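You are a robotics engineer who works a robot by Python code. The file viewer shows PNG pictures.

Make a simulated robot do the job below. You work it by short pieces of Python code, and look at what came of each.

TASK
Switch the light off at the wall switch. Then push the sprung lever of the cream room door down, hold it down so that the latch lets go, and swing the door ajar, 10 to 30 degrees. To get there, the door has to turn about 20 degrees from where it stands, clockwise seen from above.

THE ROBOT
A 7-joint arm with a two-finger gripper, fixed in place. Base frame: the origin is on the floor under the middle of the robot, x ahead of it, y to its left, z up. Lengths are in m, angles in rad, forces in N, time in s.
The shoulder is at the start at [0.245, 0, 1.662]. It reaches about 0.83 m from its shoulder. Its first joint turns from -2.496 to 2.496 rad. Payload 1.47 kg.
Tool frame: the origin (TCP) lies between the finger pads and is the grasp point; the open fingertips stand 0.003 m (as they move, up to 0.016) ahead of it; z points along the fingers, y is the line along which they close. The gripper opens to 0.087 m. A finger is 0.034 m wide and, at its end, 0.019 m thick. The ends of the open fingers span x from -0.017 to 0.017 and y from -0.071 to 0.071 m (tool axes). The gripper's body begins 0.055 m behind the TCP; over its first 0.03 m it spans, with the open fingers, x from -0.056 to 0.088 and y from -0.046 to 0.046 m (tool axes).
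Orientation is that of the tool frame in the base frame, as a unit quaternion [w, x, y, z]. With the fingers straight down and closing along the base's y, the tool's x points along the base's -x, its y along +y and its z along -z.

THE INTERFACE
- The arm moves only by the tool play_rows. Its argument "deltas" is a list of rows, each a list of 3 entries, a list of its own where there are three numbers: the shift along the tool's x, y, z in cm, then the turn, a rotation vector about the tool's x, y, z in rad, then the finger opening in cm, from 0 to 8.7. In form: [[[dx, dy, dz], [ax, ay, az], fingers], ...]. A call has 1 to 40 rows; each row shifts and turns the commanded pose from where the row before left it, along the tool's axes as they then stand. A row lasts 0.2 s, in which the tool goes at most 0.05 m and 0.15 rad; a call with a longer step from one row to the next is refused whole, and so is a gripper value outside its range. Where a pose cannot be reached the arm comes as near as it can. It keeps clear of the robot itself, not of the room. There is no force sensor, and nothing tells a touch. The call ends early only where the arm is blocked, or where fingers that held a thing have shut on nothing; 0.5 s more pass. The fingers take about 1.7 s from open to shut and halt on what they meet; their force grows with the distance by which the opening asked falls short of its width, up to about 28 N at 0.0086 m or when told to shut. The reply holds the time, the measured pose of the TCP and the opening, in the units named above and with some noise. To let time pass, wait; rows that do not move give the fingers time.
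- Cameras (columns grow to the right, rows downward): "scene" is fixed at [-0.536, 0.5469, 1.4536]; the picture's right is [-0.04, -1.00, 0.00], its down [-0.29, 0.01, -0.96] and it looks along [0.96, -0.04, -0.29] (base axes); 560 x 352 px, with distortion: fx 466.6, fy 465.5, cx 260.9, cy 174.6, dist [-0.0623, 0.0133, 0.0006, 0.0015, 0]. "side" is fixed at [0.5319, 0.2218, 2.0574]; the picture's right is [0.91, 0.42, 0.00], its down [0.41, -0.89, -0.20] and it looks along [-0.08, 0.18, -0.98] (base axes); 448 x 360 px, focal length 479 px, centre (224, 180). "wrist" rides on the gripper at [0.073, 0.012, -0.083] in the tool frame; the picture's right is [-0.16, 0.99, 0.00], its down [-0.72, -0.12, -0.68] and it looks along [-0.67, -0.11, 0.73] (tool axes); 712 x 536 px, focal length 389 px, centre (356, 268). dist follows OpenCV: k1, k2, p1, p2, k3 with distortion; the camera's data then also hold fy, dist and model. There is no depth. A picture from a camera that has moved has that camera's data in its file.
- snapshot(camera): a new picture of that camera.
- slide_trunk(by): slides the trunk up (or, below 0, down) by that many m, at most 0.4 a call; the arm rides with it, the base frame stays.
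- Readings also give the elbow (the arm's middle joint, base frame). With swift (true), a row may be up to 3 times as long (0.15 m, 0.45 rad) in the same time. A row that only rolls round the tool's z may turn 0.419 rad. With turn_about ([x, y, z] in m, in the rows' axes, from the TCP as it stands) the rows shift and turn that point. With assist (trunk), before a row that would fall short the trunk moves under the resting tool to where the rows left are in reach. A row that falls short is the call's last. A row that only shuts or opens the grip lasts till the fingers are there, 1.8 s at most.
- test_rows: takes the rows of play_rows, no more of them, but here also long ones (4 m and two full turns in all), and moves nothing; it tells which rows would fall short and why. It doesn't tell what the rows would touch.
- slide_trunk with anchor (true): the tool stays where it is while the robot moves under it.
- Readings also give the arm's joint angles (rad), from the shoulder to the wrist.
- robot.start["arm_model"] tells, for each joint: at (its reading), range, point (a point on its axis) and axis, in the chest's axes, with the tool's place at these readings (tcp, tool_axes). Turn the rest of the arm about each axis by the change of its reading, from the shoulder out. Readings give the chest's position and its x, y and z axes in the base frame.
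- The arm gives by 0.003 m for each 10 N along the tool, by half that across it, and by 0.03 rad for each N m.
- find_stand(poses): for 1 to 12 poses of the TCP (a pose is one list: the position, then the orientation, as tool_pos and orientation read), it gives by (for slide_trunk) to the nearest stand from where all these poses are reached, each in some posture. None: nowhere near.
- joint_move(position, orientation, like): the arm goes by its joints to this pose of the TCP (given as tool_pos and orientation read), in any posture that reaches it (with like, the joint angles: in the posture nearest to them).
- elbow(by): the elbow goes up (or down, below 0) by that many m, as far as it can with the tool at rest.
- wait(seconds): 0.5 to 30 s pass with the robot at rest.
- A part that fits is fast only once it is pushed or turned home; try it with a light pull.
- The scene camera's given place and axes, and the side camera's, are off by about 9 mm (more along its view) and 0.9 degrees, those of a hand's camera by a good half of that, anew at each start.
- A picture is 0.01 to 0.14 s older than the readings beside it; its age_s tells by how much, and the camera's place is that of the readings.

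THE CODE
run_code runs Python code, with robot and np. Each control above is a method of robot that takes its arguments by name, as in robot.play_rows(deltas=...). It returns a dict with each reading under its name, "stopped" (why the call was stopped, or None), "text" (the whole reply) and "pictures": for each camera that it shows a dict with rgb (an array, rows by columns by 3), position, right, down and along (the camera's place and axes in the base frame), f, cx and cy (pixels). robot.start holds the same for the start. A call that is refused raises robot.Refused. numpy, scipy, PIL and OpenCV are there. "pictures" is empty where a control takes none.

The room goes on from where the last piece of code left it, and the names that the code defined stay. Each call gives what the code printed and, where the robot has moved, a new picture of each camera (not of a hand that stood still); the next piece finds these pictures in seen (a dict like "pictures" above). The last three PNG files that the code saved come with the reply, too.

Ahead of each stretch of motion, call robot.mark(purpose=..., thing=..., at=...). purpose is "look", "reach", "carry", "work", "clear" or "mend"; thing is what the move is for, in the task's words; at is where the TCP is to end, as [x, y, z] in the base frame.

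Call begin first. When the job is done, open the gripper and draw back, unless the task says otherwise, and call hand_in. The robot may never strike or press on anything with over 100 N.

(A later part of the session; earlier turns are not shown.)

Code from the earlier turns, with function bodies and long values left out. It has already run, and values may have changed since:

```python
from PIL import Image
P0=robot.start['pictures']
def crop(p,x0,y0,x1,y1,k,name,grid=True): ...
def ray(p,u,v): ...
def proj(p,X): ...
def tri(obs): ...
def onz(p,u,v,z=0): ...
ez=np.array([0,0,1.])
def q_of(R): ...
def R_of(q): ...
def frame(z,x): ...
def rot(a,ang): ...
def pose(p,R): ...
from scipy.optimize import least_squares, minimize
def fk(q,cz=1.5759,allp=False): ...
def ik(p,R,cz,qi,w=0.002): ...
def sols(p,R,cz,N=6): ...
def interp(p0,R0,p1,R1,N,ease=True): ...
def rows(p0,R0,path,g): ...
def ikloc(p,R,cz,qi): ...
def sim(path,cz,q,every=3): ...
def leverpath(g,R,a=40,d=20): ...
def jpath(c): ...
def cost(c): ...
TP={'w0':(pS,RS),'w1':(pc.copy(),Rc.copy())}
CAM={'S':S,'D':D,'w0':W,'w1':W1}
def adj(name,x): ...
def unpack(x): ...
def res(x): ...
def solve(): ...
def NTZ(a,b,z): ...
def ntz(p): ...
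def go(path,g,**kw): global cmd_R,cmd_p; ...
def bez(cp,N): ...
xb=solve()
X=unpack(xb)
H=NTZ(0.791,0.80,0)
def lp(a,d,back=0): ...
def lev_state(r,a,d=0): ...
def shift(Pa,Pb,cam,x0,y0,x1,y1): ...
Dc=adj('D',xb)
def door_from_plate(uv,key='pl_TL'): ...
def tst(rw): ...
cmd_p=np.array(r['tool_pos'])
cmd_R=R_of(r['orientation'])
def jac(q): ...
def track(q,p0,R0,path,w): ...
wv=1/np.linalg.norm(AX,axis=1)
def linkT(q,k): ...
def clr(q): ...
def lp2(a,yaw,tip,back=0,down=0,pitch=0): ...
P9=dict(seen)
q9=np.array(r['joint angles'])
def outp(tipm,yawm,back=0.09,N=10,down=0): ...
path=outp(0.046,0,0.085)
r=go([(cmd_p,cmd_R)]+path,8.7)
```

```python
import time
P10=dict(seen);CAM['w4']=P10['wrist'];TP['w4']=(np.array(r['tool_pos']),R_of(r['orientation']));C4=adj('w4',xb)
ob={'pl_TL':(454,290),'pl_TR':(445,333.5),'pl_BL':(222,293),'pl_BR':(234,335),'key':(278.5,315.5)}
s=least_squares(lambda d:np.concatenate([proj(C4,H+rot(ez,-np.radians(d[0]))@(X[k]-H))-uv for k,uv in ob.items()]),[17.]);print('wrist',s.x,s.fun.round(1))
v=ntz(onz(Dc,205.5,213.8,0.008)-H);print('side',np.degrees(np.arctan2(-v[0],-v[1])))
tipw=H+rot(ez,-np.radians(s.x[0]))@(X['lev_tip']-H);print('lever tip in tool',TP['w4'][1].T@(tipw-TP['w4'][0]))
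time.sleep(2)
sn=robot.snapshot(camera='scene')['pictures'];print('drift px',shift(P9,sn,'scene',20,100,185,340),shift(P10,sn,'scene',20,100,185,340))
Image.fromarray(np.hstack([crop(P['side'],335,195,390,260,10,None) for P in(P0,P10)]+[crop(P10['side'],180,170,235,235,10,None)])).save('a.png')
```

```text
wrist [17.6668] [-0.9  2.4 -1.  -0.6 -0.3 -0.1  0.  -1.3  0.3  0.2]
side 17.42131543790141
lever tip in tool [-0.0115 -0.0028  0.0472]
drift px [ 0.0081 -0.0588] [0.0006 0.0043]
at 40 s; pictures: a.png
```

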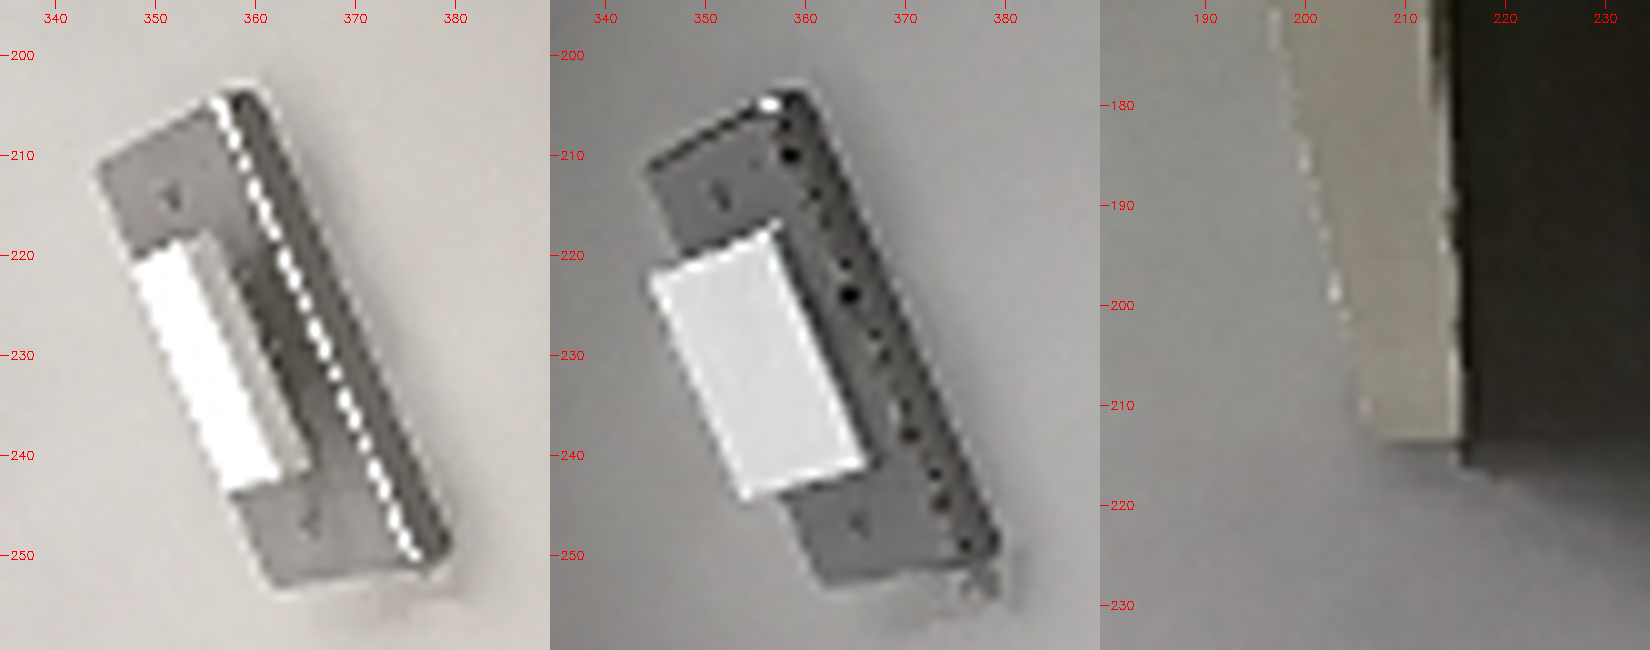

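Request:
hand_in()

```text
Handed in.
```

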